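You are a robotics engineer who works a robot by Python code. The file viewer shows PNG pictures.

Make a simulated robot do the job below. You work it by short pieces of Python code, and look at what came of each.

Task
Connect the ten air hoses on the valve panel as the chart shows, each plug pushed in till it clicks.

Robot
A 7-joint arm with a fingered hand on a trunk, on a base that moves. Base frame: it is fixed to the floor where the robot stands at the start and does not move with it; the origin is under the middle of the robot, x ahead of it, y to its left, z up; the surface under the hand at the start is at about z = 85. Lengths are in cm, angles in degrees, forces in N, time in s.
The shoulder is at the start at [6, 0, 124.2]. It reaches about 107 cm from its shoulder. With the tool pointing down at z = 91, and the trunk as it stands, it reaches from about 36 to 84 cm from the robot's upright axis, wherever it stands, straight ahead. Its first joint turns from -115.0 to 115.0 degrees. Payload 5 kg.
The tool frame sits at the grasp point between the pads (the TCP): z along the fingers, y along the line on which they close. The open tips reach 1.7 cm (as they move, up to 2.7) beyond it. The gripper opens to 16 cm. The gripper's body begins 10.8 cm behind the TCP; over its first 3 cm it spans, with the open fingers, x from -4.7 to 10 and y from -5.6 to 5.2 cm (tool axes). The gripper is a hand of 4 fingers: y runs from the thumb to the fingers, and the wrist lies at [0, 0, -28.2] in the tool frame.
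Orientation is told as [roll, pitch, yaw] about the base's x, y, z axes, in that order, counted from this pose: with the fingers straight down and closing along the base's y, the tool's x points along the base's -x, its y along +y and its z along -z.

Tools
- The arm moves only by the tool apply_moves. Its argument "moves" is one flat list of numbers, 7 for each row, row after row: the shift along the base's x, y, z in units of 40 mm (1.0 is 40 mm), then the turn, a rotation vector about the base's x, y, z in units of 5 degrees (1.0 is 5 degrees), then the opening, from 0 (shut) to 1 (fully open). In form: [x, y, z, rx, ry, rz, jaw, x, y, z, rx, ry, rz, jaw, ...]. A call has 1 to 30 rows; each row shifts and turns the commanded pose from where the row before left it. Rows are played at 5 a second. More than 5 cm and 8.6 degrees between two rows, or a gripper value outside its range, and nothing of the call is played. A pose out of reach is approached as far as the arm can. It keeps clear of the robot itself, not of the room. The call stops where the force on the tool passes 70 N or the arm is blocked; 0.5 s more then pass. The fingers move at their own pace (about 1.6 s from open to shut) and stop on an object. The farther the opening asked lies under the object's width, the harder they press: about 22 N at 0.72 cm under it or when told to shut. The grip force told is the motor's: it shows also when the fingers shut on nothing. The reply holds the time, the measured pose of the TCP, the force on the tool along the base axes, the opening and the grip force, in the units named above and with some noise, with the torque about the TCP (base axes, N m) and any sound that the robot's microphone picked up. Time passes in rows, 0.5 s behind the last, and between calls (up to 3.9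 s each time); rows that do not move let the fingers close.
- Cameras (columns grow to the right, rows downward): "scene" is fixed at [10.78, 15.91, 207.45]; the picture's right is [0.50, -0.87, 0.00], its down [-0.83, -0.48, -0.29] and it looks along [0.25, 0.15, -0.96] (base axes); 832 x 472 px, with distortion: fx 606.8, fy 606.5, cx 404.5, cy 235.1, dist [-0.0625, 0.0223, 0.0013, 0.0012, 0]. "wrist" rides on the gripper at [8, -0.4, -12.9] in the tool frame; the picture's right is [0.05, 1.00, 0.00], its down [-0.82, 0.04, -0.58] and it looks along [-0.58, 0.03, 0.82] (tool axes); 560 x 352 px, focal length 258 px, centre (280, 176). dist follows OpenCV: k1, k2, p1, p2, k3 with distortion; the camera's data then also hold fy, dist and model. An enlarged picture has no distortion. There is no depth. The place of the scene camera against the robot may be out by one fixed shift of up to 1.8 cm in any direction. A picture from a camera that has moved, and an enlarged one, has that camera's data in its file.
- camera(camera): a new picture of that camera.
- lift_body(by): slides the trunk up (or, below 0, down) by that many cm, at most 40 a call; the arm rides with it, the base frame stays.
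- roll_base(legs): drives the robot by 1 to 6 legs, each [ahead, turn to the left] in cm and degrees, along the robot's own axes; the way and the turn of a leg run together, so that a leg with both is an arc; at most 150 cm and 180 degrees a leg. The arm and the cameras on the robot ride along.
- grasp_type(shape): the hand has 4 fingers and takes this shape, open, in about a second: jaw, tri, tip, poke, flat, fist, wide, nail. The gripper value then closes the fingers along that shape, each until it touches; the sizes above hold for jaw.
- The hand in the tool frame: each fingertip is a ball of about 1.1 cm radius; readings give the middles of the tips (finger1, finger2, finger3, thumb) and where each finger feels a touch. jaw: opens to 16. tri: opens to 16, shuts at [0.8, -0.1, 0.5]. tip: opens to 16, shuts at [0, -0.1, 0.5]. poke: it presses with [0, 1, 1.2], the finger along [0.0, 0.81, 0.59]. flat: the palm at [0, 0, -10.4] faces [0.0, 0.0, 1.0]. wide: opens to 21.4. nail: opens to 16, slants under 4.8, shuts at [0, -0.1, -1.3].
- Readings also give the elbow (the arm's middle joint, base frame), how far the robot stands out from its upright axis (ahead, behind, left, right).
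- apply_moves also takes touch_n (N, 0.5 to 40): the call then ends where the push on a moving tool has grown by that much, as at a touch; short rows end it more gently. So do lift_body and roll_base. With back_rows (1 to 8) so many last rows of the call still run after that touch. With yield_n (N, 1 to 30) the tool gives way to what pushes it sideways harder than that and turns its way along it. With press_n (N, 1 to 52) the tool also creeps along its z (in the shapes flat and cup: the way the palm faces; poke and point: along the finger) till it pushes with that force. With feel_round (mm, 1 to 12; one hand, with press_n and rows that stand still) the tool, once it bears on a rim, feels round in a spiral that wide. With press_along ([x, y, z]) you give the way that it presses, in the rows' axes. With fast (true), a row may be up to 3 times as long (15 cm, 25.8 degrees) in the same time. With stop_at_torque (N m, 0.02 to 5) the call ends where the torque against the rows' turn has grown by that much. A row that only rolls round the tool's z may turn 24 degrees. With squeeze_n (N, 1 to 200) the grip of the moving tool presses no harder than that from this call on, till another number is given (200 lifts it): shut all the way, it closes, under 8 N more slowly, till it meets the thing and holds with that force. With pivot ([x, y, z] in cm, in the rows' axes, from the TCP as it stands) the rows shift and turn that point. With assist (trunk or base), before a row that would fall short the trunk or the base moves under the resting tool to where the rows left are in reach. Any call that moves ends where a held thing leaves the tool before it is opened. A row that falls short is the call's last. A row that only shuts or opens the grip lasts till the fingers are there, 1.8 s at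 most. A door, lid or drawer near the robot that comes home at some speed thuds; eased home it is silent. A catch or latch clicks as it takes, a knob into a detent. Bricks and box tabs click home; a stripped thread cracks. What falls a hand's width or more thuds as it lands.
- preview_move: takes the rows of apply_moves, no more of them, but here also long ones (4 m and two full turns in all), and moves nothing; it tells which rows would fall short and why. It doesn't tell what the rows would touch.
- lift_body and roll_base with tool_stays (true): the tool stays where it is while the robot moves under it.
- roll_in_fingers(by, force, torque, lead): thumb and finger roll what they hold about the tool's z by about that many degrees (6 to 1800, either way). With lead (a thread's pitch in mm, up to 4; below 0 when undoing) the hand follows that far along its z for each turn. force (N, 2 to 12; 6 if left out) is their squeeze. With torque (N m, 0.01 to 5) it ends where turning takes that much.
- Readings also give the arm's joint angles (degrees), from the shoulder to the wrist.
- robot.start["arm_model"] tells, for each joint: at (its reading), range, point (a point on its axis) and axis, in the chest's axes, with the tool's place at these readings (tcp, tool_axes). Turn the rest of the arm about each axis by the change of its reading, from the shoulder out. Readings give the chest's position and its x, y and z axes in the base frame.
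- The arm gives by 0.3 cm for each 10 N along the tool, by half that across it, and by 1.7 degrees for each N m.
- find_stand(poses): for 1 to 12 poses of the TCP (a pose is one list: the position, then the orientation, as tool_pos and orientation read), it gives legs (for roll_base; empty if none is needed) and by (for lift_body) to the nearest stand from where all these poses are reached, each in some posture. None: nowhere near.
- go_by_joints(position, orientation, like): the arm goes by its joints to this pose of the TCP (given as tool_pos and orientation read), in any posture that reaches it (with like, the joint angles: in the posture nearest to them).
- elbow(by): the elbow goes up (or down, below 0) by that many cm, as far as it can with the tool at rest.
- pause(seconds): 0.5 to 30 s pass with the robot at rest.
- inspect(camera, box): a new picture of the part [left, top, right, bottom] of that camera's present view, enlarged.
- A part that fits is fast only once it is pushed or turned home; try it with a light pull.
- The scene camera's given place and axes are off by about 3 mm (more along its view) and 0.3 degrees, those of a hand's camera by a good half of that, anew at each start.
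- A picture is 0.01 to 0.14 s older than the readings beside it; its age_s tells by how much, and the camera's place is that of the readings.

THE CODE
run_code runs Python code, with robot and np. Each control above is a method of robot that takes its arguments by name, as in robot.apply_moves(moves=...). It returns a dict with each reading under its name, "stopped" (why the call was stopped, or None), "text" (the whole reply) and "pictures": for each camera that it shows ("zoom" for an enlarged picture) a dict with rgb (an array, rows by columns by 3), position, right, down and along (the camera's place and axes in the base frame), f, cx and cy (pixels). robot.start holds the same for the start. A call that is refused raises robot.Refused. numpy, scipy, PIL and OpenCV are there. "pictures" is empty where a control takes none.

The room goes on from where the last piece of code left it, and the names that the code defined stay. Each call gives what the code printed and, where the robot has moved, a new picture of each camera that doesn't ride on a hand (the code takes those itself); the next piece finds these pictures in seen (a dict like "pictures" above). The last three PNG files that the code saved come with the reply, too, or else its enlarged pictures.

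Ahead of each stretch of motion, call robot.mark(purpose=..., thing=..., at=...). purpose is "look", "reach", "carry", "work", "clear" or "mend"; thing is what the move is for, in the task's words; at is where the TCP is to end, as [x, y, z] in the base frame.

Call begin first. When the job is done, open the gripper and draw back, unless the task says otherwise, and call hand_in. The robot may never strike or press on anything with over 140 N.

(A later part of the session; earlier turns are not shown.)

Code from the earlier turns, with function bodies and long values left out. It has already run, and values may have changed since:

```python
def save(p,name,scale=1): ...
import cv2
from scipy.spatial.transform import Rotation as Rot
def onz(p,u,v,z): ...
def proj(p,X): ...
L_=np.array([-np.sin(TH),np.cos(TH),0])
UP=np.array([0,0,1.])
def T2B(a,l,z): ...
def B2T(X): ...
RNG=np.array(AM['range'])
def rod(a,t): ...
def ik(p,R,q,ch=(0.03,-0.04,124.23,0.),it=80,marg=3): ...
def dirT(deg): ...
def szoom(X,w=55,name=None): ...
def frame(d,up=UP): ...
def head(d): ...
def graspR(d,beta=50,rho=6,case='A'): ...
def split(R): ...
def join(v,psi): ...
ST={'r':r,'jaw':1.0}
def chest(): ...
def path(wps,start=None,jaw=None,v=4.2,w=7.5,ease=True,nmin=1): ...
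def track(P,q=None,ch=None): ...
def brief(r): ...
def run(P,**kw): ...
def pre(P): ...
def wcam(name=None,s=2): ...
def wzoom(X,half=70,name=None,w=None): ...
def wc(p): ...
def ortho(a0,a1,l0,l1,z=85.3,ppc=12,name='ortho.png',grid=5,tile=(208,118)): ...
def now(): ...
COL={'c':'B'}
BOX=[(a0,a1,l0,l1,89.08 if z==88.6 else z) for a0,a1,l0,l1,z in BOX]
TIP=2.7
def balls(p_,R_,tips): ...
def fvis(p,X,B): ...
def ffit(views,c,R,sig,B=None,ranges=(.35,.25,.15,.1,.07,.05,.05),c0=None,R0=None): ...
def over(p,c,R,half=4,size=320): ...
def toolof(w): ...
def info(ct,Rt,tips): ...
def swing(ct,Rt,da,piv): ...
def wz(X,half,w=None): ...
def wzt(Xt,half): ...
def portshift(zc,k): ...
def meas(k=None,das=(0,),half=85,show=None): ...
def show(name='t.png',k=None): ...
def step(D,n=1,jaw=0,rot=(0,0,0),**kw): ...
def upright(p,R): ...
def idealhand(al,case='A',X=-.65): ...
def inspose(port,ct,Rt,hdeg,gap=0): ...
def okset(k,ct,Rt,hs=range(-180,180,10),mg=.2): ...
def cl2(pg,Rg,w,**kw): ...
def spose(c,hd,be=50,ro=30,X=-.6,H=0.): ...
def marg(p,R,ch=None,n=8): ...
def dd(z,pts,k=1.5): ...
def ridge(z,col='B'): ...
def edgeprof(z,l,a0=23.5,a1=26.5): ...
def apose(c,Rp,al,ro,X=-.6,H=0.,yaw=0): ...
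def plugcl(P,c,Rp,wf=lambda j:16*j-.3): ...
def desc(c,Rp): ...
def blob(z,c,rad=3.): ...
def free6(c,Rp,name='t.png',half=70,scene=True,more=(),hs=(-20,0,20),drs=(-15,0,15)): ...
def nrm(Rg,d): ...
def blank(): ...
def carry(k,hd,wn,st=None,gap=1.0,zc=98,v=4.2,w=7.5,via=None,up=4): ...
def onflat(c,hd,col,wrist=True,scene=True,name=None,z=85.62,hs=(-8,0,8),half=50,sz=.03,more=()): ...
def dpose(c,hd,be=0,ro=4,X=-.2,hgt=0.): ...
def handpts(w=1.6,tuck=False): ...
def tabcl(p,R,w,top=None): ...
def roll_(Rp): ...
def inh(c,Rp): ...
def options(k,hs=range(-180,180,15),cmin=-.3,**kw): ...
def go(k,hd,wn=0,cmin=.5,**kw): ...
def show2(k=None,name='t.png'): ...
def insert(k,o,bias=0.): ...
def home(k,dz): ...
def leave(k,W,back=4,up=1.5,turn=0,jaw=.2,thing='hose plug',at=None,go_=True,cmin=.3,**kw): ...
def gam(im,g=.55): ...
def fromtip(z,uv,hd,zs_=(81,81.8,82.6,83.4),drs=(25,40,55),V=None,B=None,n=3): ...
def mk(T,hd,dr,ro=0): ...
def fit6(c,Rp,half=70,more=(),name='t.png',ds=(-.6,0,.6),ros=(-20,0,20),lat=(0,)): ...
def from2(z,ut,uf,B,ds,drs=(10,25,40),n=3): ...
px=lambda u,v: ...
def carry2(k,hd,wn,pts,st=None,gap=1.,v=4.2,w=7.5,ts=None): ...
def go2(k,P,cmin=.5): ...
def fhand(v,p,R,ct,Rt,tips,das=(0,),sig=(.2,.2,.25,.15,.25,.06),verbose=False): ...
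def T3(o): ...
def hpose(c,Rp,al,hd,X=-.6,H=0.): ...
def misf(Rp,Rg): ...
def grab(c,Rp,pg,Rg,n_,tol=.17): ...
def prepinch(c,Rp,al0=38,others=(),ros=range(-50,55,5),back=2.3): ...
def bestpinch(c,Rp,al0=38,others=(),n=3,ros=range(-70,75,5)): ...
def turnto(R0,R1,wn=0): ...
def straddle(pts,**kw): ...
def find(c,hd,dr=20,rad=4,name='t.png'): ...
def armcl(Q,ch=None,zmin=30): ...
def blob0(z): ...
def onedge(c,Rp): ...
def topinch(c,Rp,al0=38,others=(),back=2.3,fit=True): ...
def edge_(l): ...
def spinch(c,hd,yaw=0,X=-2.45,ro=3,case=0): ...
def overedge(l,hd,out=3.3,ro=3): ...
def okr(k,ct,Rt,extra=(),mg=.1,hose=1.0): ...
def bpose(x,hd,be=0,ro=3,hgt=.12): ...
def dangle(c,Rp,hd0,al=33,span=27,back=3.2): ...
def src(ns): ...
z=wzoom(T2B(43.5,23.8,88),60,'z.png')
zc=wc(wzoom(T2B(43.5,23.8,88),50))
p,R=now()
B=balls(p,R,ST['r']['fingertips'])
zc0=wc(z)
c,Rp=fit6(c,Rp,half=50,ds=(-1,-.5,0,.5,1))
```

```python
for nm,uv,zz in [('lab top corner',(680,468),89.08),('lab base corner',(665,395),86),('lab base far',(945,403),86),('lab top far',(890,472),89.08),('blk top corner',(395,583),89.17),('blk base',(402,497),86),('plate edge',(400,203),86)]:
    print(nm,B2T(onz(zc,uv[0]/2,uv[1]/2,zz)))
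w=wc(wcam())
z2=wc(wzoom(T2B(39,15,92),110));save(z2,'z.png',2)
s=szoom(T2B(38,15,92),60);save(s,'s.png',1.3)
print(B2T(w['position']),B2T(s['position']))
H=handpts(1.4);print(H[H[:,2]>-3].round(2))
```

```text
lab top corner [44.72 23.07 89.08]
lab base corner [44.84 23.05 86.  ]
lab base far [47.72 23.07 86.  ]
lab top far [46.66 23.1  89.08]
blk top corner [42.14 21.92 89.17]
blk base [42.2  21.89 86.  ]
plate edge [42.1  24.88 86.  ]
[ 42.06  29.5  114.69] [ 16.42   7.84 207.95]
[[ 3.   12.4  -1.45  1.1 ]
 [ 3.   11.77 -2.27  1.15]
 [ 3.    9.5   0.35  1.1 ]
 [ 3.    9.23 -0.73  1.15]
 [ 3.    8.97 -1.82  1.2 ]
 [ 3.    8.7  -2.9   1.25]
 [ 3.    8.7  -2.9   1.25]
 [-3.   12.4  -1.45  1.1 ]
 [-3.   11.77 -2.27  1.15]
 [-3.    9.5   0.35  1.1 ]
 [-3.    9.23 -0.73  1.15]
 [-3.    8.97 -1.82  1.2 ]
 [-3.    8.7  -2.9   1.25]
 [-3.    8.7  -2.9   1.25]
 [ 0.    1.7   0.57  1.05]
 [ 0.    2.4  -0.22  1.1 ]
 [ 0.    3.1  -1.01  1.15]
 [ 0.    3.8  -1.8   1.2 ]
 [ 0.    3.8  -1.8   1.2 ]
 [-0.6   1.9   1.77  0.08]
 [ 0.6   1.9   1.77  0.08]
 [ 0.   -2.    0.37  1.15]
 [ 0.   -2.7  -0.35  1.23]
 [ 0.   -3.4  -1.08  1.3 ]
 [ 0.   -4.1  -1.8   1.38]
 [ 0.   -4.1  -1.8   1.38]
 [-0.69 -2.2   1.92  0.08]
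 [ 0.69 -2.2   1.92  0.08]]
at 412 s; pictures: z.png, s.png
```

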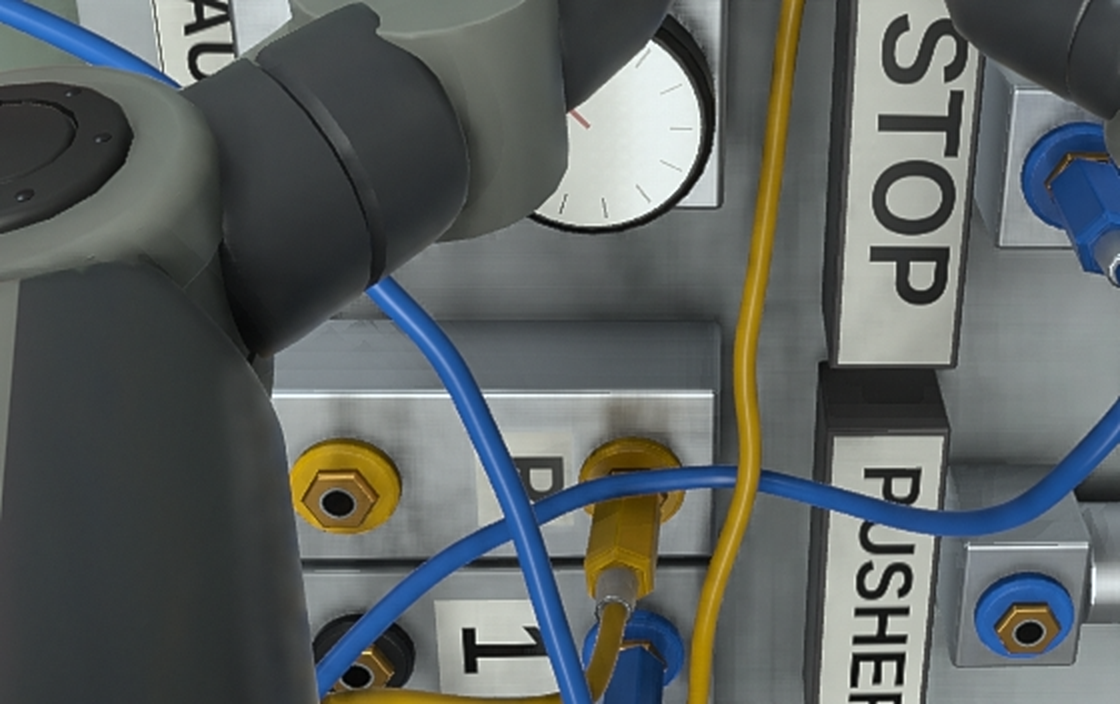

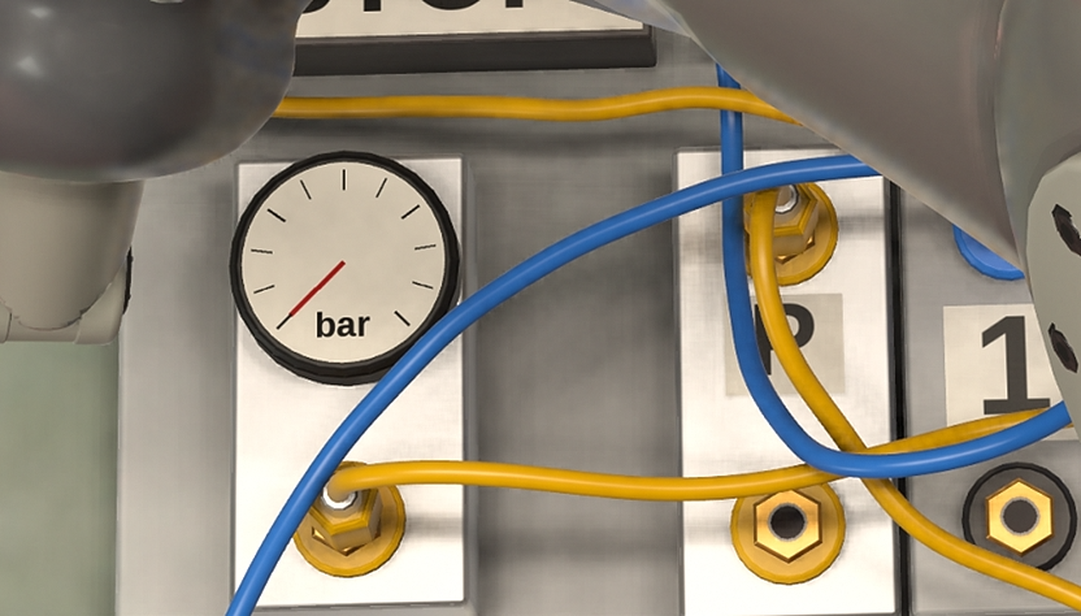

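```python
BOX[6]=(44.8,47.75,12.7,23.08,89.08);BOX[3]=(32.3,42.25,16.8,21.92,89.17)
cY,RY=c.copy(),Rp.copy()
def vpin(c,Rp,X,hd,tilt,ro,hgt=.06,top=86.):
    R=graspR(dirT(hd),-tilt,ro,'A');x=c+X*Rp[:,0];p=x-R@np.array([0,-.15,.47]);H=handpts(1.5);low=(H[:,:3]@R.T)[:,2]-H[:,3];p[2]=top+hgt-low.min();return p,R
for X in (.3,.45,.6):
  for hd in (90,97,104):
    for tilt in (0,6):
      for ro in (0,5):
        pg,Rg=vpin(c,Rp,X,hd,tilt,ro);m=pg+Rg@np.array([0,-.15,.47])-c
        k=[x for x in cl2(pg,Rg,2.1) if x[1] not in('b0','T')]
        print(X,hd,tilt,ro,'H %.2f X %.2f'%(m@frame(Rp[:,0])[:,2],m@Rp[:,0]),k[:3])
for dr in (20,40):
    cv,Rv=mk((39.8,23.4,91.3-dr*.02),100,dr,23);bestpinch(cv,Rv,36,n=2)
blank()
```

```text
0.3 90 0 0 H 0.64 X 0.11 [(-0.4, 'b6', [0, 3, -1]), (-0.2, 'b9', [-3, 12, -1]), (0.4, 'b4', [0, -5, -3])]
0.3 90 0 5 H 0.81 X 0.06 [(-0.4, 'b6', [0, 3, 0]), (0.4, 'b4', [0, -5, -3]), (0.6, 'b3', [0, -4, -2])]
0.3 90 6 0 H 0.70 X 0.09 [(-0.3, 'b6', [0, 2, 1]), (0.1, 'b9', [-3, 12, -1]), (0.7, 'b4', [0, -4, -2])]
0.3 90 6 5 H 0.87 X 0.04 [(-0.3, 'b6', [0, 2, 1]), (0.7, 'b4', [0, -4, -2]), (0.8, 'b3', [0, -4, -1])]
0.3 97 0 0 H 0.64 X 0.11 [(-0.2, 'b4', [0, -5, -3]), (-0.0, 'b6', [0, 2, 1]), (0.2, 'b3', [0, -4, -1])]
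0.3 97 0 5 H 0.81 X 0.06 [(-0.3, 'b4', [0, -5, -3]), (-0.0, 'b6', [0, 2, 1]), (0.1, 'b3', [0, -4, -2])]
0.3 97 6 0 H 0.70 X 0.09 [(-0.0, 'b6', [0, 2, 1]), (0.1, 'b4', [0, -5, -3]), (0.3, 'b3', [0, -4, -1])]
0.3 97 6 5 H 0.87 X 0.04 [(-0.0, 'b6', [0, 2, 1]), (0.1, 'b4', [0, -5, -3]), (0.3, 'b3', [0, -4, -2])]
0.3 104 0 0 H 0.64 X 0.11 [(-0.8, 'b4', [0, -5, -3]), (-0.3, 'b3', [0, -4, -2]), (0.2, 'b6', [0, 2, 1])]
0.3 104 0 5 H 0.81 X 0.06 [(-0.9, 'b4', [0, -5, -3]), (-0.4, 'b3', [0, -4, -2]), (0.2, 'b6', [0, 2, 1])]
0.3 104 6 0 H 0.70 X 0.09 [(-0.4, 'b4', [0, -5, -3]), (-0.1, 'b3', [0, -4, -1]), (0.2, 'b6', [0, 2, 1])]
0.3 104 6 5 H 0.87 X 0.04 [(-0.5, 'b4', [0, -5, -3]), (-0.2, 'b3', [0, -4, -2]), (0.2, 'b6', [0, 2, 1])]
0.45 90 0 0 H 0.68 X 0.25 [(-0.3, 'b6', [0, 3, -1]), (-0.1, 'b9', [-3, 12, -1]), (0.5, 'b4', [0, -5, -3])]
0.45 90 0 5 H 0.85 X 0.20 [(-0.2, 'b6', [0, 3, 0]), (0.5, 'b4', [0, -5, -3]), (0.7, 'b3', [0, -4, -2])]
0.45 90 6 0 H 0.74 X 0.23 [(-0.2, 'b6', [0, 2, 1]), (0.2, 'b9', [-3, 12, -1]), (0.8, 'b4', [0, -4, -2])]
0.45 90 6 5 H 0.91 X 0.18 [(-0.2, 'b6', [0, 2, 1]), (0.8, 'b4', [0, -4, -2]), (0.9, 'b3', [0, -4, -1])]
0.45 97 0 0 H 0.68 X 0.25 [(-0.1, 'b4', [0, -5, -3]), (0.1, 'b6', [0, 2, 1]), (0.3, 'b3', [0, -4, -2])]
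0.45 97 0 5 H 0.85 X 0.20 [(-0.1, 'b4', [0, -5, -3]), (0.1, 'b6', [0, 2, 1]), (0.2, 'b3', [0, -4, -2])]
0.45 97 6 0 H 0.74 X 0.23 [(0.1, 'b6', [0, 2, 1]), (0.3, 'b4', [0, -5, -3]), (0.5, 'b3', [0, -4, -1])]
0.45 97 6 5 H 0.91 X 0.18 [(0.1, 'b6', [0, 2, 1]), (0.2, 'b4', [0, -5, -3]), (0.4, 'b3', [0, -4, -2])]
0.45 104 0 0 H 0.68 X 0.25 [(-0.6, 'b4', [0, -5, -3]), (-0.2, 'b3', [0, -4, -2]), (0.4, 'b6', [0, 2, 1])]
0.45 104 0 5 H 0.85 X 0.20 [(-0.7, 'b4', [0, -5, -3]), (-0.3, 'b3', [0, -4, -2]), (0.4, 'b6', [0, 2, 1])]
0.45 104 6 0 H 0.74 X 0.23 [(-0.3, 'b4', [0, -5, -3]), (0.0, 'b3', [0, -4, -1]), (0.4, 'b6', [0, 2, 1])]
0.45 104 6 5 H 0.91 X 0.18 [(-0.4, 'b4', [0, -5, -3]), (-0.1, 'b3', [0, -4, -2]), (0.4, 'b6', [0, 2, 1])]
0.6 90 0 0 H 0.72 X 0.38 [(-0.1, 'b6', [0, 3, -1]), (0.0, 'b9', [-3, 12, -1]), (0.6, 'b4', [0, -5, -3])]
0.6 90 0 5 H 0.89 X 0.33 [(-0.1, 'b6', [0, 3, 0]), (0.6, 'b4', [0, -5, -3]), (0.9, 'b3', [0, -4, -2])]
0.6 90 6 0 H 0.79 X 0.37 [(-0.0, 'b6', [0, 2, 1]), (0.4, 'b9', [-3, 12, -1]), (1.0, 'b3', [0, -4, -1])]
0.6 90 6 5 H 0.96 X 0.31 [(-0.0, 'b6', [0, 2, 1]), (1.0, 'b3', [0, -4, -1]), (1.0, 'b4', [0, -4, -2])]
0.6 97 0 0 H 0.72 X 0.38 [(0.1, 'b4', [0, -5, -3]), (0.2, 'b6', [0, 2, 1]), (0.4, 'b3', [0, -4, -2])]
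0.6 97 0 5 H 0.89 X 0.33 [(0.0, 'b4', [0, -5, -3]), (0.2, 'b6', [0, 2, 1]), (0.3, 'b3', [0, -4, -2])]
0.6 97 6 0 H 0.79 X 0.37 [(0.2, 'b6', [0, 2, 1]), (0.4, 'b4', [0, -5, -3]), (0.6, 'b3', [0, -4, -1])]
0.6 97 6 5 H 0.96 X 0.31 [(0.2, 'b6', [0, 2, 1]), (0.4, 'b4', [0, -5, -3]), (0.6, 'b3', [0, -4, -2])]
0.6 104 0 0 H 0.72 X 0.38 [(-0.5, 'b4', [0, -5, -3]), (-0.0, 'b3', [0, -4, -2]), (0.5, 'b6', [0, 2, 1])]
0.6 104 0 5 H 0.89 X 0.33 [(-0.6, 'b4', [0, -5, -3]), (-0.2, 'b3', [0, -4, -2]), (0.5, 'b6', [0, 2, 1])]
0.6 104 6 0 H 0.79 X 0.37 [(-0.2, 'b4', [0, -5, -3]), (0.2, 'b3', [0, -4, -1]), (0.5, 'b6', [0, 2, 1])]
0.6 104 6 5 H 0.96 X 0.31 [(-0.2, 'b4', [0, -5, -3]), (0.1, 'b3', [0, -4, -2]), (0.5, 'b6', [0, 2, 1])]
cost 36.5 al 34 ro 5 X -0.45 H 0.00 yaw 7 cl 3.77 mis 2 sh 0.0 (-0.9, 'b4', [0, -2, 0])
cost 36.7 al 40 ro 5 X -0.45 H 0.00 yaw 7 cl 4.04 mis 2 sh 0.0 (-0.9, 'GA', [0, -5, -4])
cost 12.9 al 40 ro 5 X -0.45 H 0.00 yaw -7 cl 3.90 mis 2 sh 0.0 (-0.4, 'GA', [0, -5, -4])
cost 16.8 al 40 ro 0 X -0.45 H 0.00 yaw 0 cl 4.24 mis 7 sh 0.0 (-0.5, 'b4', [0, -2, 0])
at 412 s; pictures: t.png
```

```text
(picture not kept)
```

```python
for dr,cc in ((15,(46.2,24.7,89.15)),(30,(46.2,24.6,88.65)),(45,(46.2,24.5,88.1))):
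  for hd in (80,92):
    cv,Rv=mk(cc,hd,dr,23);print(dr,hd);bestpinch(cv,Rv,36,n=1)
blank()
```

```text
15 80
cost 13.0 al 40 ro 10 X -0.30 H 0.00 yaw 0 cl 2.25 mis 3 sh 0.0 (-0.4, 'b4', [0, -5, -4])
15 92
cost 21.0 al 40 ro 0 X -0.45 H 0.00 yaw 0 cl 1.62 mis 7 sh 0.0 (-0.6, 'b4', [0, -5, -2])
30 80
cost 1.0 al 40 ro 10 X -0.30 H 0.00 yaw 0 cl 1.85 mis 3 sh 0.0 (0.2, 'b4', [0, -5, -3])
30 92
cost 4.8 al 40 ro 0 X -0.45 H 0.00 yaw 0 cl 1.94 mis 7 sh 0.0 (-0.1, 'b4', [0, -5, -3])
45 80
cost 0.5 al 34 ro 10 X -0.45 H 0.00 yaw 0 cl 1.58 mis 3 sh 0.0 (0.2, 'b6', [0, 2, 1])
45 92
cost 0.8 al 40 ro 5 X -0.60 H 0.00 yaw -7 cl 1.67 mis 2 sh 0.0 (0.2, 'b4', [0, -5, -3])
at 412 s; pictures: t.png
```

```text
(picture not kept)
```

```python
pg,Rg=vpin(cY,RY,.5,96,1,-1)
robot.mark(purpose='reach',thing='yellow hose plug',at=pg.tolist())
P=path([(pg+4.2*UP,Rg,.15)],v=2.5);print(pre(P+[(pg,Rg,.15)]));r=run(P)
c,Rp=fit6(cY,RY,half=60,name=None);pg,Rg=vpin(c,Rp,.5,96,1,-1)
z=wc(wzoom(c,70));p,R=now()
im=z['rgb'].copy()
for X in ([44.8,23.08,89.08],[47.75,23.08,89.08],[42.2,21.92,89.17],[44,24.88,86]):
    u,v=proj(z,T2B(*X));cv2.circle(im,(int(u),int(v)),3,(255,0,0),-1)
save(im,'t.png',1.6);print(r['fingertips'],B2T(pg-p))
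```

```text
every row is in reach
t 413.1 T [44.27 23.94 92.08] o [-0.9, -0.7, -52.7] F [0.2, -0.5, -0.5] M [0.01, -0.01, 0.03] w 2.47 g 0.1 q [-58  40  10 115 -23  31  33] stop: None
   | joints allow a turn about the tool's z of: [200.0, -230.0]
plug [43.94 23.59 87.06] hd 80 droop 21 roll 23 q 0.97 s 4.0 2nd [43.94 23.6  87.07]
[[2.98, 12.22, -1.23], [-0.02, 2.19, 0.56], [-2.96, 12.26, -1.33], [-0.01, -2.54, 0.36]] [-0.09 -0.02 -4.14]
at 413 s; pictures: scene, t.png
```

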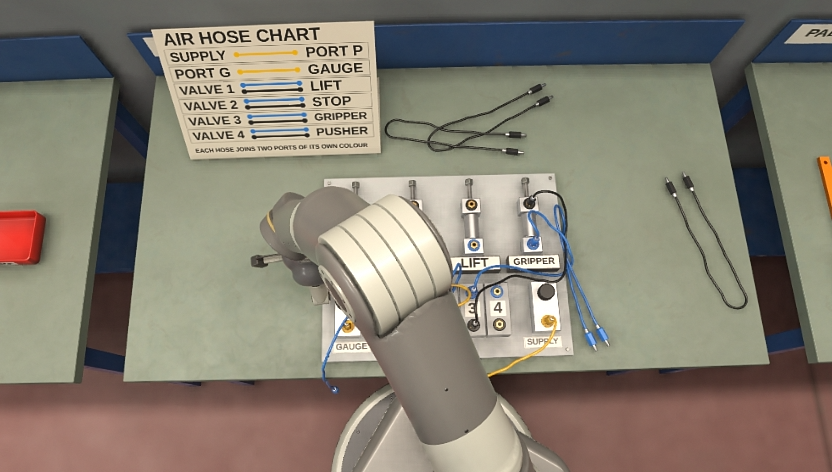

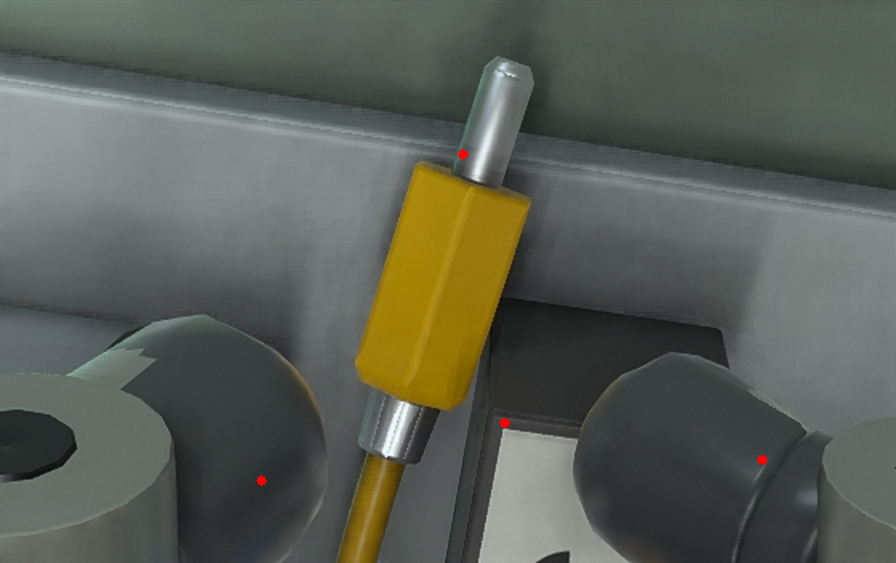

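```python
r=run(path([(pg,Rg,.15)],v=1.2),touch_n=3)
p,R=now();print(B2T(p-pg))
if abs(p[2]-pg[2])<.25:
    ST['ct'],ST['Rt']=R.T@(c-p),R.T@Rp
    r=step([0,0,0],1,0,squeeze_n=7);print(r['width'],r['finger_force'],r['force'],[l for l in r['text'].split('\n') if l.startswith('touch')])
    meas();show2()
else: wcam('t.png',1.5)
```

```text
t 415.1 T [44.03 23.96 88.2 ] o [-0.8, -0.7, -52.7] F [0.0, 0.4, -0.5] M [0.01, 0.02, 0.0] w 2.5 g 0.0 q [-59  45   8 114 -22  26  36] stop: None
   | joints allow a turn about the tool's z of: [200.0, -240.0]
[-0.09 -0.05  0.  ]
1.14 7.1 [-0.6, 0.3, 0.2] ['touch: [-, [0.15, 0.51, 0.81], -, [-0.28, -0.99, 0.72]]']
c [-0.45 -0.25  1.04] alpha 72.2 side 14.7 pinch X 0.23 H 0.64 q 0.49 tilt 71.6
at 416 s; pictures: scene, t.png
```

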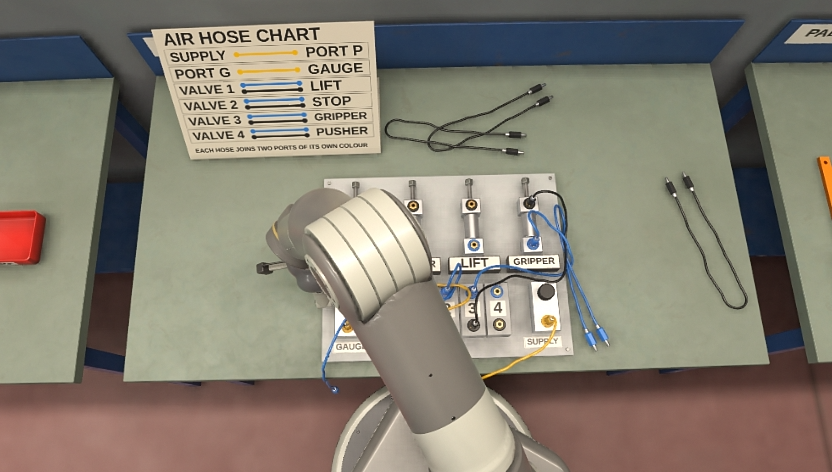

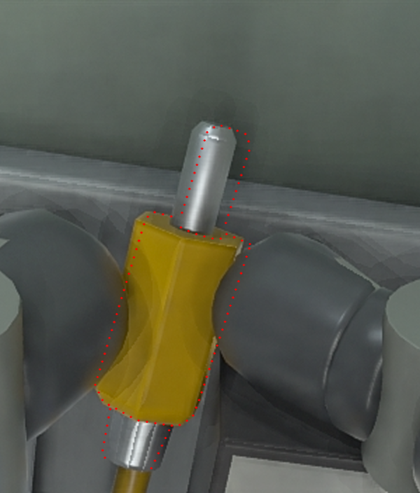

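```python
p,R=now();ST['ct']=ST['ct']+[0,-.15,0];ST['Rt']=rod(np.array([0,0,1.]),np.radians(-4))@ST['Rt']
p,R,tip,ax=meas(das=(-8,0,8));ct,Rt=ST['ct'],ST['Rt']
R1=rod(UP,np.radians(-4))@R
fer=ct-1.75*Rt[:,0];p1=T2B(46.2,22.85,89.6)-R1@fer
print(B2T(p),B2T(p1),head(R1@Rt[:,0]),cl2(p1,R1,1.2)[:3])
robot.mark(purpose='carry',thing='yellow hose plug onto the label edge for a slanted grip',at=p1.tolist())
P=path([(p+[0,0,2.2]+.25*L_,R,0),(np.r_[(p*.55+p1*.45)[:2],p1[2]+.9],R1,0),(p1+.35*UP,R1,0)],v=1.2)
r=run(P);print(r['width']);meas(das=(-15,0,15));show2()
```

```text
c [-0.42 -0.3   1.03] alpha 72.2 side 11.4 pinch X 0.23 H 0.63 q 0.91 tilt 71.5 
[44.12 24.06 88.04] [46.79 24.94 90.06] 80.20906026271936 [(0.7, 'b6', [0, -2, 0]), (1.2, 'b9', [-3, 10, 0]), (1.6, 'b4', [0, -4, -2])]
t 417.9 T [46.68 24.77 90.62] o [-1.1, -0.7, -56.7] F [-0.2, -0.1, -0.8] M [0.0, 0.0, 0.03] w 1.13 g 7.1 q [-58  44   9 110 -22  33  34] stop: None
   | touch: [-, [0.02, 0.57, 0.86], -, [-0.34, -0.88, 0.66]]
   | joints allow a turn about the tool's z of: [200.0, -230.0]
1.13
c [-0.44 -0.28  1.02] alpha 73.5 side 10.3 pinch X 0.25 H 0.62 q 0.98 tilt 72.7
at 418 s; pictures: scene, t.png
```

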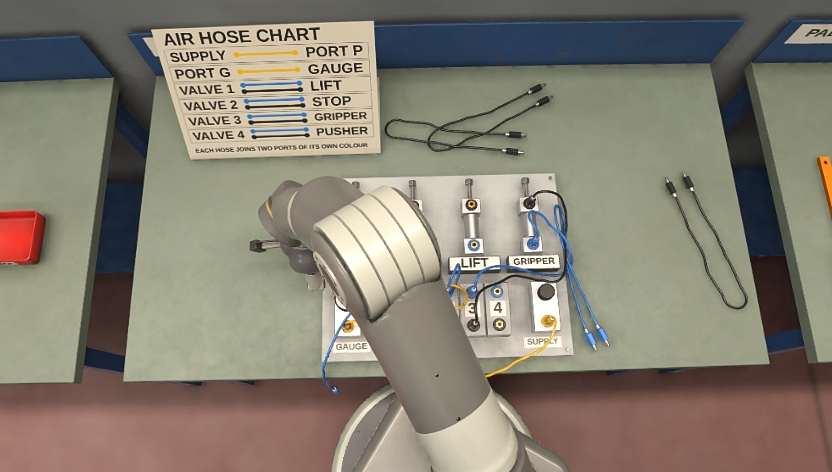

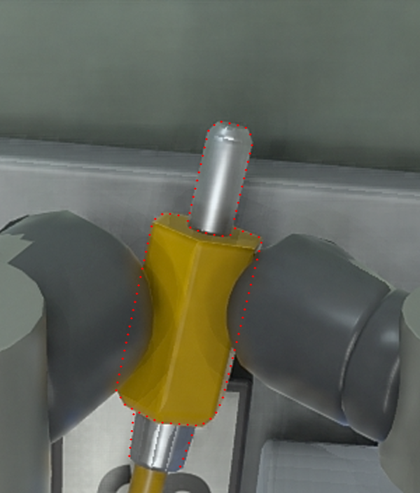

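```python
p,R=now();ct,Rt=ST['ct'],ST['Rt'];print(B2T(p+R@(ct-1.75*Rt[:,0])))
dz=89.45-(p+R@(ct-1.75*Rt[:,0]))[2]
r=step([0,0,dz],2,0);print(r['force'])
p,R,tip,ax=meas(das=(-10,0));c,Rp=p+R@ST['ct'],R@ST['Rt']
r=step([0,0,0],1,.16);print(r['width'])
c,Rp=find(c,head(Rp[:,0]),30,3)
```

```text
[46.3  22.77 90.01]
[-1.1, 0.7, 2.6]
c [-0.45 -0.27  0.89] alpha 64.1 side 10.0 pinch X 0.22 H 0.54 q 0.97 tilt 63.5 
2.53
plug [46.42 24.65 88.95] hd 71 droop 15 roll 18 q 0.84 s 3.5 2nd [46.46 24.62 88.92]
at 420 s; pictures: scene, t.png
```

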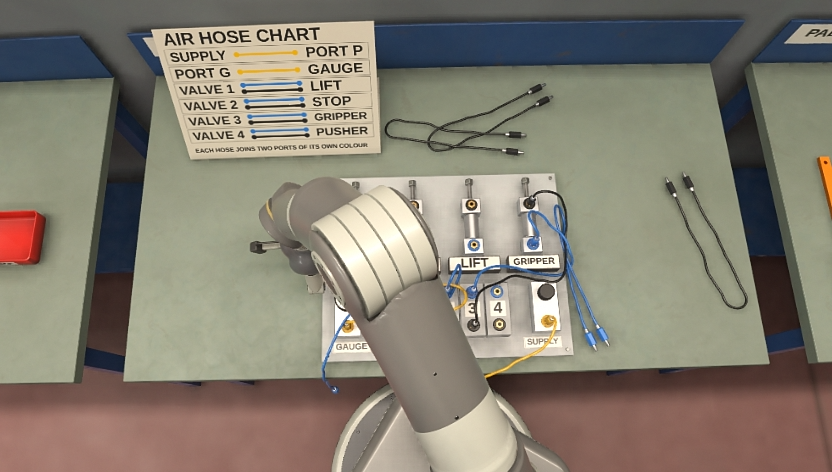

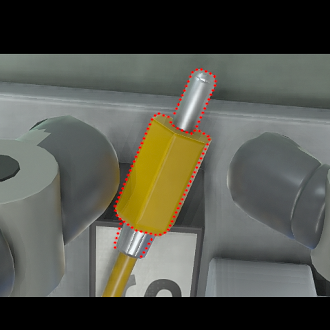

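```python
BOX[4]=(38.5,41.7,17.1,21.7,91.1);BOX.append((37.7,42.5,17.9,20.9,91.1))
c,Rp=fit6(c,Rp,half=60,ros=(-8,0,8),lat=(-.1,0,.1))
pg,Rg=bestpinch(c,Rp,38,n=5)
p0,R0=now();print(B2T(pg),B2T(p0),np.degrees(Rot.from_matrix(Rg@R0.T).magnitude()))
P=path([(pg,Rg,.15)],v=1.0,w=6);print(plugcl(P,c,Rp,lambda j:2.4),[cl2(p,R,2.4)[0][:2] for p,R,j in P],pre(P))
ct_,Rt_=Rg.T@(c-pg),Rg.T@Rp;print(okr('G',ct_,Rt_))
```

```text
plug [46.45 24.62 88.9 ] hd 71 droop 15 roll 13 q 0.97 s 3.2 2nd [46.45 24.62 88.91]
cost 3.1 al 46 ro 20 X -0.60 H 0.00 yaw 0 cl 1.74 mis 3 sh 0.0 (0.0, 'b4', [0, -6, -6])
cost 3.1 al 46 ro 15 X -0.45 H 0.00 yaw 0 cl 1.86 mis 2 sh 0.0 (0.0, 'b6', [0, 2, 1])
cost 4.6 al 40 ro 20 X -0.60 H 0.00 yaw -7 cl 1.71 mis 3 sh 0.0 (-0.1, 'STb', [0, 6, -6])
cost 4.7 al 40 ro 20 X -0.45 H 0.00 yaw -7 cl 1.67 mis 3 sh 0.0 (-0.1, 'STb', [0, 6, -6])
cost 4.8 al 46 ro 15 X -0.60 H 0.00 yaw 0 cl 1.90 mis 2 sh 0.0 (-0.1, 'b6', [0, 2, 1])
[46.22 23.85 89.51] [46.87 24.97 89.86] 35.984721382859114
[0.2, 0.2, 0.2, 0.2, 0.2, 0.3, 0.3, 0.4, 0.4] [(0.8, 'b6'), (0.7, 'b6'), (0.6, 'b6'), (0.6, 'b6'), (0.6, 'b6'), (0.5, 'b6'), (0.3, 'b6'), (0.1, 'b6'), (0.0, 'b4')] every row is in reach
-155..-105 -30..-30 85..85 100..100
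at 420 s; pictures: scene, t.png
```

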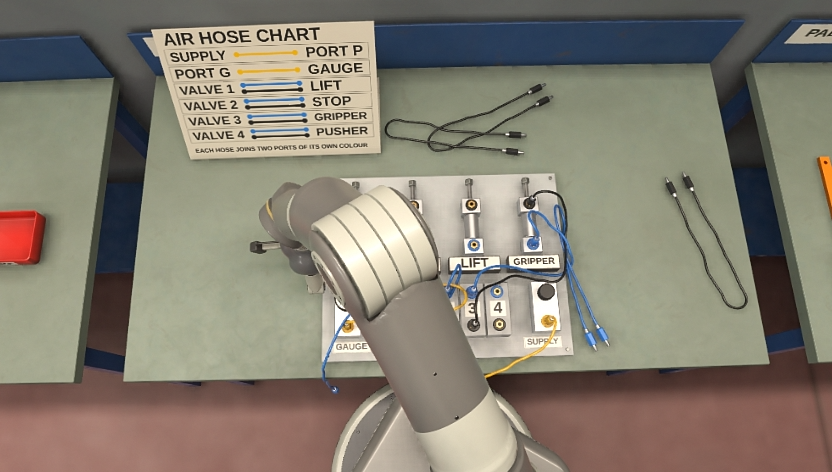

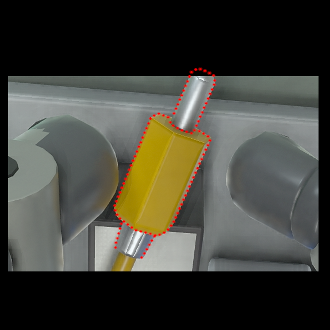

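```python
p,R=now();B=balls(p,R,ST['r']['fingertips']);z=wc(wzoom(c+.5*Rp[:,0],85))
res=[ffit([z],c+dz*UP,mk((0,0,0),71,dr,ro)[1],(.7,.7,.7,.3,.3,.3),B,ranges=(.3,.2,.15,.1,.07,.05,.05)) for dr in (10,20,30,40) for ro in (10,20,30) for dz in (-.4,0,.3)]
res.sort(key=lambda o:-o[3])
for o in res[:6]: print(desc(*o[:2]),o[2:])
c,Rp=res[0][:2];save(over(z,c,Rp,4,600),'t.png')
```

```text
[46.42 24.65 88.93] hd 71 droop 15 roll 18 (0.8354430379746836, 3.524275779724121)
[46.42 24.65 88.93] hd 71 droop 16 roll 18 (0.8417721518987342, 3.516408681869507)
[46.45 24.62 88.91] hd 72 droop 16 roll 12 (0.9620253164556962, 3.5114030838012695)
[46.45 24.62 88.9 ] hd 72 droop 16 roll 13 (0.9748427672955975, 3.497812032699585)
[46.45 24.62 88.9 ] hd 72 droop 16 roll 13 (0.9685534591194969, 3.4964427947998047)
[46.42 24.65 88.93] hd 71 droop 15 roll 18 (0.8354430379746836, 3.4960806369781494)
at 420 s; pictures: t.png
```

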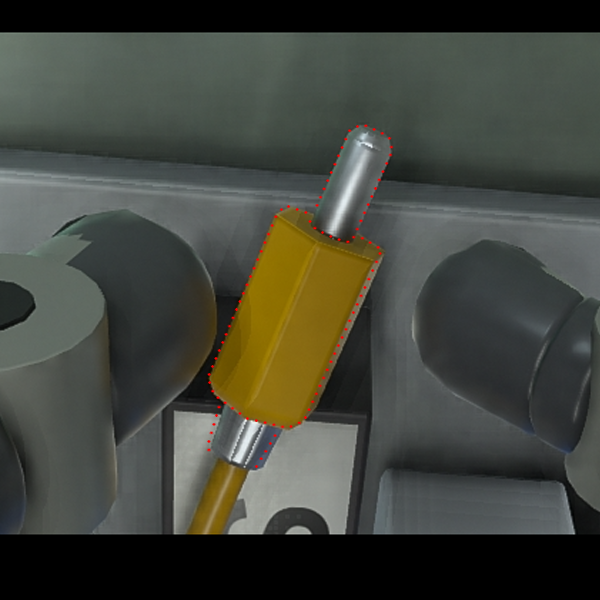

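```python
c,Rp=res[3][:2]
pg,Rg=apose(c,Rp,44,17,-.35,.03,-3);print(cl2(pg,Rg,2.4)[:3],cl2(pg,Rg,1.3)[:3])
robot.mark(purpose='reach',thing='yellow hose plug',at=pg.tolist())
P=path([(pg,Rg,.16)],v=1.0,w=6);r=run(P);p,R=now();ST['ct'],ST['Rt']=R.T@(c-p),R.T@Rp
p,R,tip,ax=meas();ct,Rt=ST['ct'],ST['Rt'];tp=np.array(r['fingertips']);m=(tp[1]+tp[3])/2-ct;nn=np.cross(Rt[:,0],[0,1,0]);nn*=-np.sign(nn[2])/np.linalg.norm(nn);print(m@nn,m[1],m@Rt[:,0])
if abs(m@nn)<.2 and abs(m[1])<.5 and -.8<m@Rt[:,0]<.2:
    r=step([0,0,0],1,0,squeeze_n=22);print('w',r['width'],'g',r['finger_force'],r['force'],[l for l in r['text'].split('\n') if l.startswith('touch')]);meas()
show2()
```

```text
[(0.1, 'STb', [0, 6, -6]), (0.1, 'b6', [0, 2, 1]), (0.4, 'b4', [0, -6, -6])] [(-0.9, 'STb', [-3, 8, -5]), (-0.1, 'b6', [0, 2, 1]), (0.4, 'b4', [0, -6, -6])]
t 422.2 T [46.23 24.06 89.69] o [20.2, 28.9, -65.2] F [1.0, 3.1, -0.2] M [-0.25, -0.06, 0.23] w 2.53 g 0.1 q [-49  45   9 136  -2 -38  56] stop: None
   | joints allow a turn about the tool's z of: [220.0, -180.0]
c [ 0.22 -0.28  0.74] alpha 55.9 side -4.4 pinch X -0.35 H 0.10 q 0.34 tilt 85.0 
0.09721597393496763 0.21957851567961428 -0.35397279332206333
w 0.81 g 22.5 [2.2, 2.0, 3.9] ['touch: [-, [0.04, 0.73, 0.52], -, [-0.1, -0.76, 0.44]]']
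c [ 0.33 -0.03  0.6 ] alpha 54.1 side 1.9 pinch X -0.32 H -0.15 q 0.73 tilt 85.2
at 424 s; pictures: scene, t.png
```

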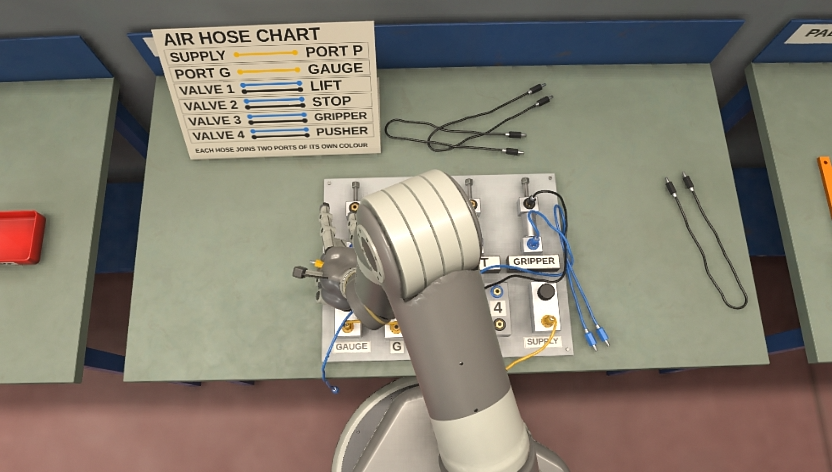

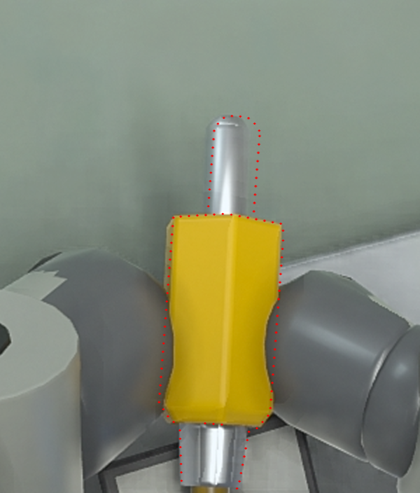

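```python
ST['Rt']=rod(np.array([0,0,1.]),np.radians(-2))@ST['Rt'];meas(das=(-16,-8,0,8));meas(das=(-5,0,5));show2()
print(okr('G',ST['ct'],ST['Rt']))
options('G',hs=range(-165,-90,10))
w=wcam('w.png',1.6)
```

```text
c [ 0.34 -0.03  0.52] alpha 50.3 side 1.9 pinch X -0.27 H -0.25 q 0.72 tilt 81.6 
c [ 0.34 -0.03  0.53] alpha 50.5 side 1.9 pinch X -0.28 H -0.24 q 0.75 tilt 81.7 
-160..-110
G -155 (0.8, 'box1', [1, -2, 2]) []
G -145 (0.8, 'box1', [1, -2, 2]) []
G -135 (0.8, 'box1', [1, -2, 2]) []
G -125 (0.8, 'box1', [1, -2, 2]) []
G -115 (0.7, '1b', [0, -5, -4]) []
G -105 (-0.1, '1b', [0, -5, -4]) []
at 424 s; pictures: t.png, w.png
```

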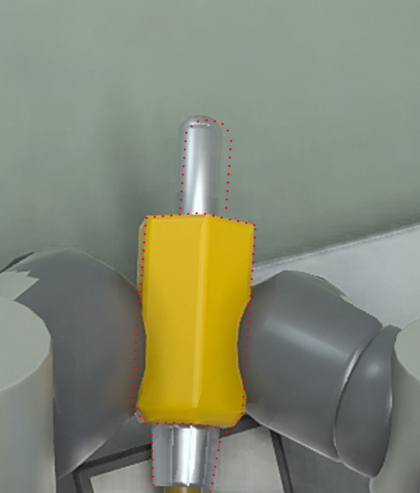

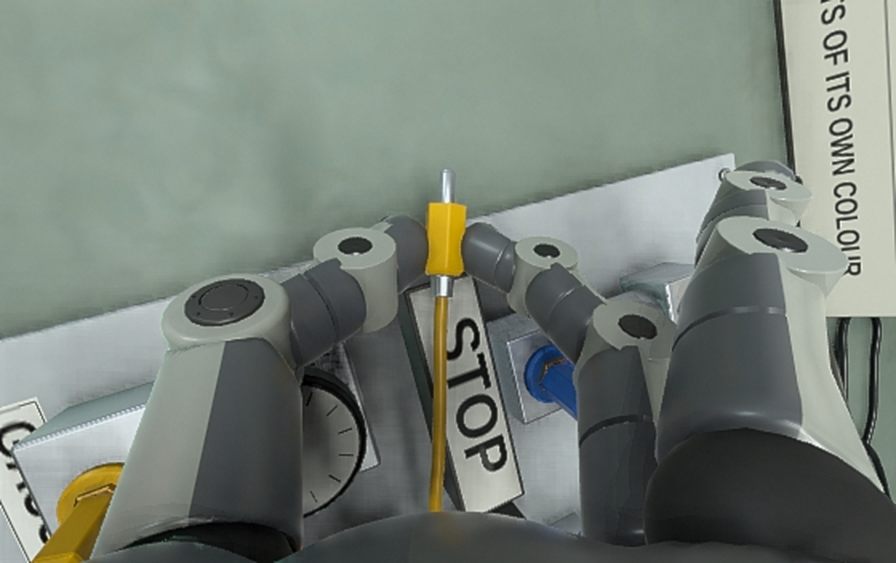

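```python
ST['Rt']=rod(np.array([0,0,1.]),np.radians(-2.5))@ST['Rt'];ST['ct']=ST['ct']+[0,-.07,0];meas(das=(-10,-5,0,5));show2()
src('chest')
p,R=now();ch=list(chest());ch[2]+=10.5;st=(p+10.5*UP,R)
for hd in (-150,-140,-130,-120,-110):
  for wn in (0,1):
    P=carry2('G',hd,wn,[(40,19,101),(33,13,99)],st=st,w=10);Q,e,m=track(P,ch=ch)
    pi,Ri=inspose('G',ST['ct'],ST['Rt'],hd,-1.5);Q2,e2,m2=track([P[-1],(pi,Ri,0)],q=Q[-1],ch=ch)
    print(hd,wn,len(P),round(e,2),m.round(),Q2[-1].round(),round(e2,2),armcl(Q[-1:],ch))
```

```text
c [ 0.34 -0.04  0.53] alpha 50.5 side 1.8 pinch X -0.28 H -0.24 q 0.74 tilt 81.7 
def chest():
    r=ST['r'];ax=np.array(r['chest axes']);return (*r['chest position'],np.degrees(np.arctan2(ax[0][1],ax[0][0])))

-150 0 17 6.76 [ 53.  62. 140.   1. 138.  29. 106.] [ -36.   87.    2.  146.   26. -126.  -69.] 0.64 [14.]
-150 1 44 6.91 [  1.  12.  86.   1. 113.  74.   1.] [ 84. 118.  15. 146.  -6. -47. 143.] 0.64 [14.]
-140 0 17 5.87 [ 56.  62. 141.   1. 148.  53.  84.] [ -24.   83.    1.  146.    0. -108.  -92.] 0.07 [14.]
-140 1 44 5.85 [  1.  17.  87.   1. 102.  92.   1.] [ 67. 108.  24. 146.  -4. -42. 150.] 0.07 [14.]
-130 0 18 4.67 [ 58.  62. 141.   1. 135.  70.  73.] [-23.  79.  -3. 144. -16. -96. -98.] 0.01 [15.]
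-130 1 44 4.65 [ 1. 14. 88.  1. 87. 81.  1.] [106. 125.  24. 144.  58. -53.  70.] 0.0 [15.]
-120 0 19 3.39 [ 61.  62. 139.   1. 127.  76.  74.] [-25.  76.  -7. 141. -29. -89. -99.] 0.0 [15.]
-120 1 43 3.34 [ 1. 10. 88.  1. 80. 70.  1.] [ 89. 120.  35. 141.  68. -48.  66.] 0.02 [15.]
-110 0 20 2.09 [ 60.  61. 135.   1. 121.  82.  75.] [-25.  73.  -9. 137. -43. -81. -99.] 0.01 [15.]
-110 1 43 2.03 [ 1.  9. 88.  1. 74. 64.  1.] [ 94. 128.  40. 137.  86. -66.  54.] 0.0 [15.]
at 424 s; pictures: t.png
```

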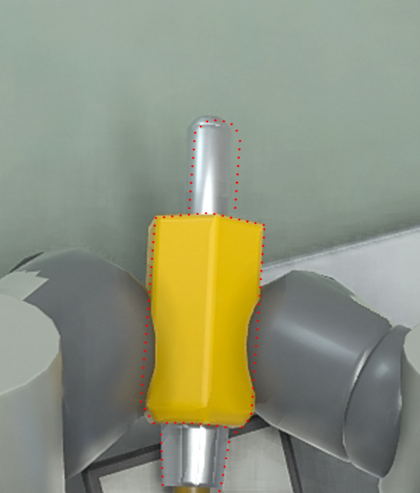

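```python
ch=list(chest());ch[2]+=10.8
q0=np.array([-25,73,-9,137,-43,-81,-99.])
for hd in (-125,-118,-112):
    for off in ((0,0,.6),(-1.5,1,.6),(-2,2.5,.8),(-2,2.5,3)):
        pi,Ri=inspose('G',ST['ct'],ST['Rt'],hd,0);x=pi+T2B(*off);q,e=ik(x,Ri,q0,ch,it=60,marg=1)
        print(hd,off,q.round(),round(e,2),cl2(x,Ri,1.,skip=['G'],hose=1.)[:2])
print(RNG)
```

```text
-125 (0, 0, 0.6) [ -18.   74.   -2.  145.  -26.  -86. -105.] 0.0 [(2.4, '1b', [0, -4, -2]), (2.9, 'b1', [1, -2, 2])]
-125 (-1.5, 1, 0.6) [ -17.   76.   -1.  146.  -24.  -88. -107.] 0.2 [(2.9, 'b1', [1, -2, 2]), (4.0, '1b', [0, -4, -3])]
-125 (-2, 2.5, 0.8) [ -18.   77.    1.  146.  -23.  -88. -108.] 0.61 [(3.1, 'b1', [1, -2, 2]), (4.2, 'P', [0, -4, -2])]
-125 (-2, 2.5, 3) [ -17.   75.   -1.  146.  -28.  -87. -105.] 1.92 [(4.9, 'GA', [-1, 2, 2]), (4.9, 'P', [0, -4, -2])]
-118 (0, 0, 0.6) [ -22.   72.   -6.  143.  -34.  -83. -102.] 0.0 [(2.0, '1b', [0, -4, -3]), (2.7, 'P', [0, -3, -1])]
-118 (-1.5, 1, 0.6) [ -22.   73.   -5.  144.  -32.  -84. -105.] 0.01 [(2.9, 'b1', [1, -2, 2]), (3.6, '1b', [0, -5, -4])]
-118 (-2, 2.5, 0.8) [ -22.   74.   -2.  145.  -29.  -85. -106.] 0.0 [(3.1, 'b1', [1, -2, 2]), (3.7, 'P', [0, -4, -2])]
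-118 (-2, 2.5, 3) [ -22.   71.   -4.  146.  -33.  -84. -104.] 0.93 [(4.6, 'P', [0, -4, -2]), (5.1, 'GA', [-1, 2, 2])]
-112 (0, 0, 0.6) [-25.  70.  -9. 140. -41. -81. -99.] 0.0 [(1.7, '1b', [0, -4, -3]), (2.4, 'P', [0, -3, -1])]
-112 (-1.5, 1, 0.6) [ -25.   71.   -8.  142.  -38.  -82. -102.] 0.0 [(2.9, 'b1', [1, -2, 2]), (3.2, '1b', [0, -5, -4])]
-112 (-2, 2.5, 0.8) [ -26.   72.   -6.  143.  -36.  -82. -104.] 0.0 [(3.1, 'b1', [1, -2, 2]), (3.4, 'P', [0, -4, -2])]
-112 (-2, 2.5, 3) [ -26.   68.   -6.  146.  -37.  -82. -103.] 0.03 [(4.3, 'P', [0, -4, -2]), (5.3, 'GA', [-1, 2, 2])]
[[-112.  112.]
 [ -18.  155.]
 [-147.  147.]
 [   2.  147.]
 [-164.  164.]
 [-164.  164.]
 [-172.  172.]]
at 424 s; pictures: none, as the robot has not moved
```

```python
def planG(st,hd=-115):
    pi,Ri=inspose('G',ST['ct'],ST['Rt'],hd,.9);p0,R0=st;v0,q0=split(R0);v1,q1=split(Ri);dq=(q1-q0+180)%360-180
    f=lambda t,v:join(v,q0+dq*t);print('turn',round(dq),B2T(pi))
    W=[(T2B(39,20.5,101.5),f(.4,v0*.3),0),(T2B(31.5,16,100),f(.8,v1*.35),0),(pi+T2B(-3.2,2.8,1.8),f(1,v1*.85),0),(pi+T2B(-1.6,1.2,0),Ri,0)]
    return path(W,start=st,jaw=0,w=8,v=3.5)
p,R=now();P=planG((p+10.8*UP,R));Q,e,m=track(P,ch=ch);print(len(P),e,m.round(),Q[:,3].round(),[cl2(p,R,1.)[0][:2] for p,R,j in P[::2]])
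```

```text
turn 169 [33.57  9.72 94.17]
27 3.5850775287042125 [ 47.  52. 139.   1. 122.  77.  72.] [135. 135. 134. 134. 133. 133. 133. 133. 134. 135. 136. 138. 140. 142. 144. 145. 146. 146. 146. 146. 146. 146. 146. 146. 146. 144.] [(6.6, 'STb'), (6.8, 'STb'), (7.2, 'GA'), (6.7, 'GA'), (6.0, 'GA'), (5.0, 'GA'), (4.4, 'GA'), (4.2, 'GA'), (4.3, 'GA'), (4.3, 'GA'), (4.6, 'GA'), (4.7, 'GA'), (5.0, 'GA'), (2.5, 'G')]
at 424 s; pictures: none, as the robot has not moved
```

```python
def tv(hd,t): return np.cross(UP,dirT(hd))*np.radians(t)
print(join(tv(-90,20),0)[:,2]@dirT(-90))
def planG(st,hd=-112):
    pi,Ri=inspose('G',ST['ct'],ST['Rt'],hd,.9);p0,R0=st;v0,q0=split(R0);v1,q1=split(Ri);dq=(q1-q0+180)%360-180
    f=lambda t,v:join(v,q0+dq*t)
    W=[(T2B(39.5,20.5,101.3),f(.35,tv(-70,10)),0),(T2B(33,16.5,100),f(.72,tv(-55,16)),0),(T2B(31,13.3,96.3),f(.92,tv(-80,34)),0),(pi+T2B(-1.8,1.3,0),Ri,0)]
    return path(W,start=st,jaw=0,w=8,v=3.5)
p,R=now();P=planG((p+10.8*UP,R));Q,e,m=track(P,ch=ch);print(len(P),e,m.round(),Q[:,3].round(),[cl2(p,R,1.)[0] for p,R,j in P[12::2]])
print([B2T(p+R@(ST['ct']+TIP*ST['Rt'][:,0])).round(1).tolist() for p,R,j in P[12::2]])
```

```text
-0.34202014332566866
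29 0.01900128213284738 [ 59.  57. 111.   4.  95. 102.  53.] [135. 134. 132. 131. 129. 128. 127. 127. 127. 128. 129. 131. 132. 133. 134. 135. 136. 136. 137. 138. 139. 140. 140. 141. 142. 143. 143. 143.] [(4.3, 'GA', [1, -2, 2]), (4.1, 'GA', [1, -2, 2]), (4.0, 'GA', [-1, -2, 2]), (3.8, 'GA', [-1, 2, 2]), (3.9, 'GA', [-1, 2, 2]), (3.8, 'P', [0, -4, -3]), (3.5, 'P', [0, -4, -3]), (2.9, 'G', [1, -2, 2]), (2.5, 'G', [1, -2, 2])]
[[34.6, 20.5, 99.3], [32.7, 19.1, 99.0], [31.1, 17.4, 98.4], [30.2, 15.6, 97.7], [29.7, 14.2, 96.2], [29.4, 13.2, 94.4], [29.6, 12.5, 92.7], [30.8, 11.7, 91.5], [31.9, 11.2, 90.9]]
at 424 s; pictures: none, as the robot has not moved
```

```python
robot.mark(purpose='carry',thing='yellow hose plug to port G',at=P[-1][0].tolist())
r=robot.lift_body(by=10.6);ST['r']=r;brief(r)
if not r['stopped'] and np.linalg.norm(r['force'])<5:
    meas(das=(-10,0,10));P=planG(now());t=pre(P);print(t)
    if t.startswith('every'):
        r=run(P);o=meas('G',das=(-15,0,15));show2('G');wcam('w.png',1.5)
    else: show2()
```

```text
t 425.8 T [ 46.2   24.05 100.15] o [19.9, 29.1, -65.6] F [-0.1, -0.6, 0.5] M [0.01, -0.02, 0.01] w 0.81 g 22.2 q [-50  44   9 136  -3 -38  58] stop: None
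   | touch: [-, [0.11, 0.72, 0.44], -, [-0.16, -0.72, 0.51]]
c [ 0.32 -0.03  0.58] alpha 53.5 side 1.9 pinch X -0.31 H -0.17 q 0.75 tilt 84.9 
every row is in reach
t 432.2 T [31.46 10.87 94.22] o [-3.1, -53.4, 103.1] F [-1.2, -0.6, 0.3] M [0.01, 0.01, 0.05] w 0.8 g 21.5 q [   4   73    8  142  -53  -58 -123] stop: None
   | touch: [-, [0.02, 0.68, 0.44], -, [-0.11, -0.72, 0.5]]
   | joints allow a turn about the tool's z of: [360.0, -150.0]
c [ 0.35 -0.04  0.58] alpha 56.1 side -0.4 pinch X -0.34 H -0.17 q 0.79 tilt 3.5  | tip-port [-2.16  1.13  0.86] portshift [ 0.21 -0.08 -0.17] 0.80
at 432 s; pictures: scene, t.png, w.png
```

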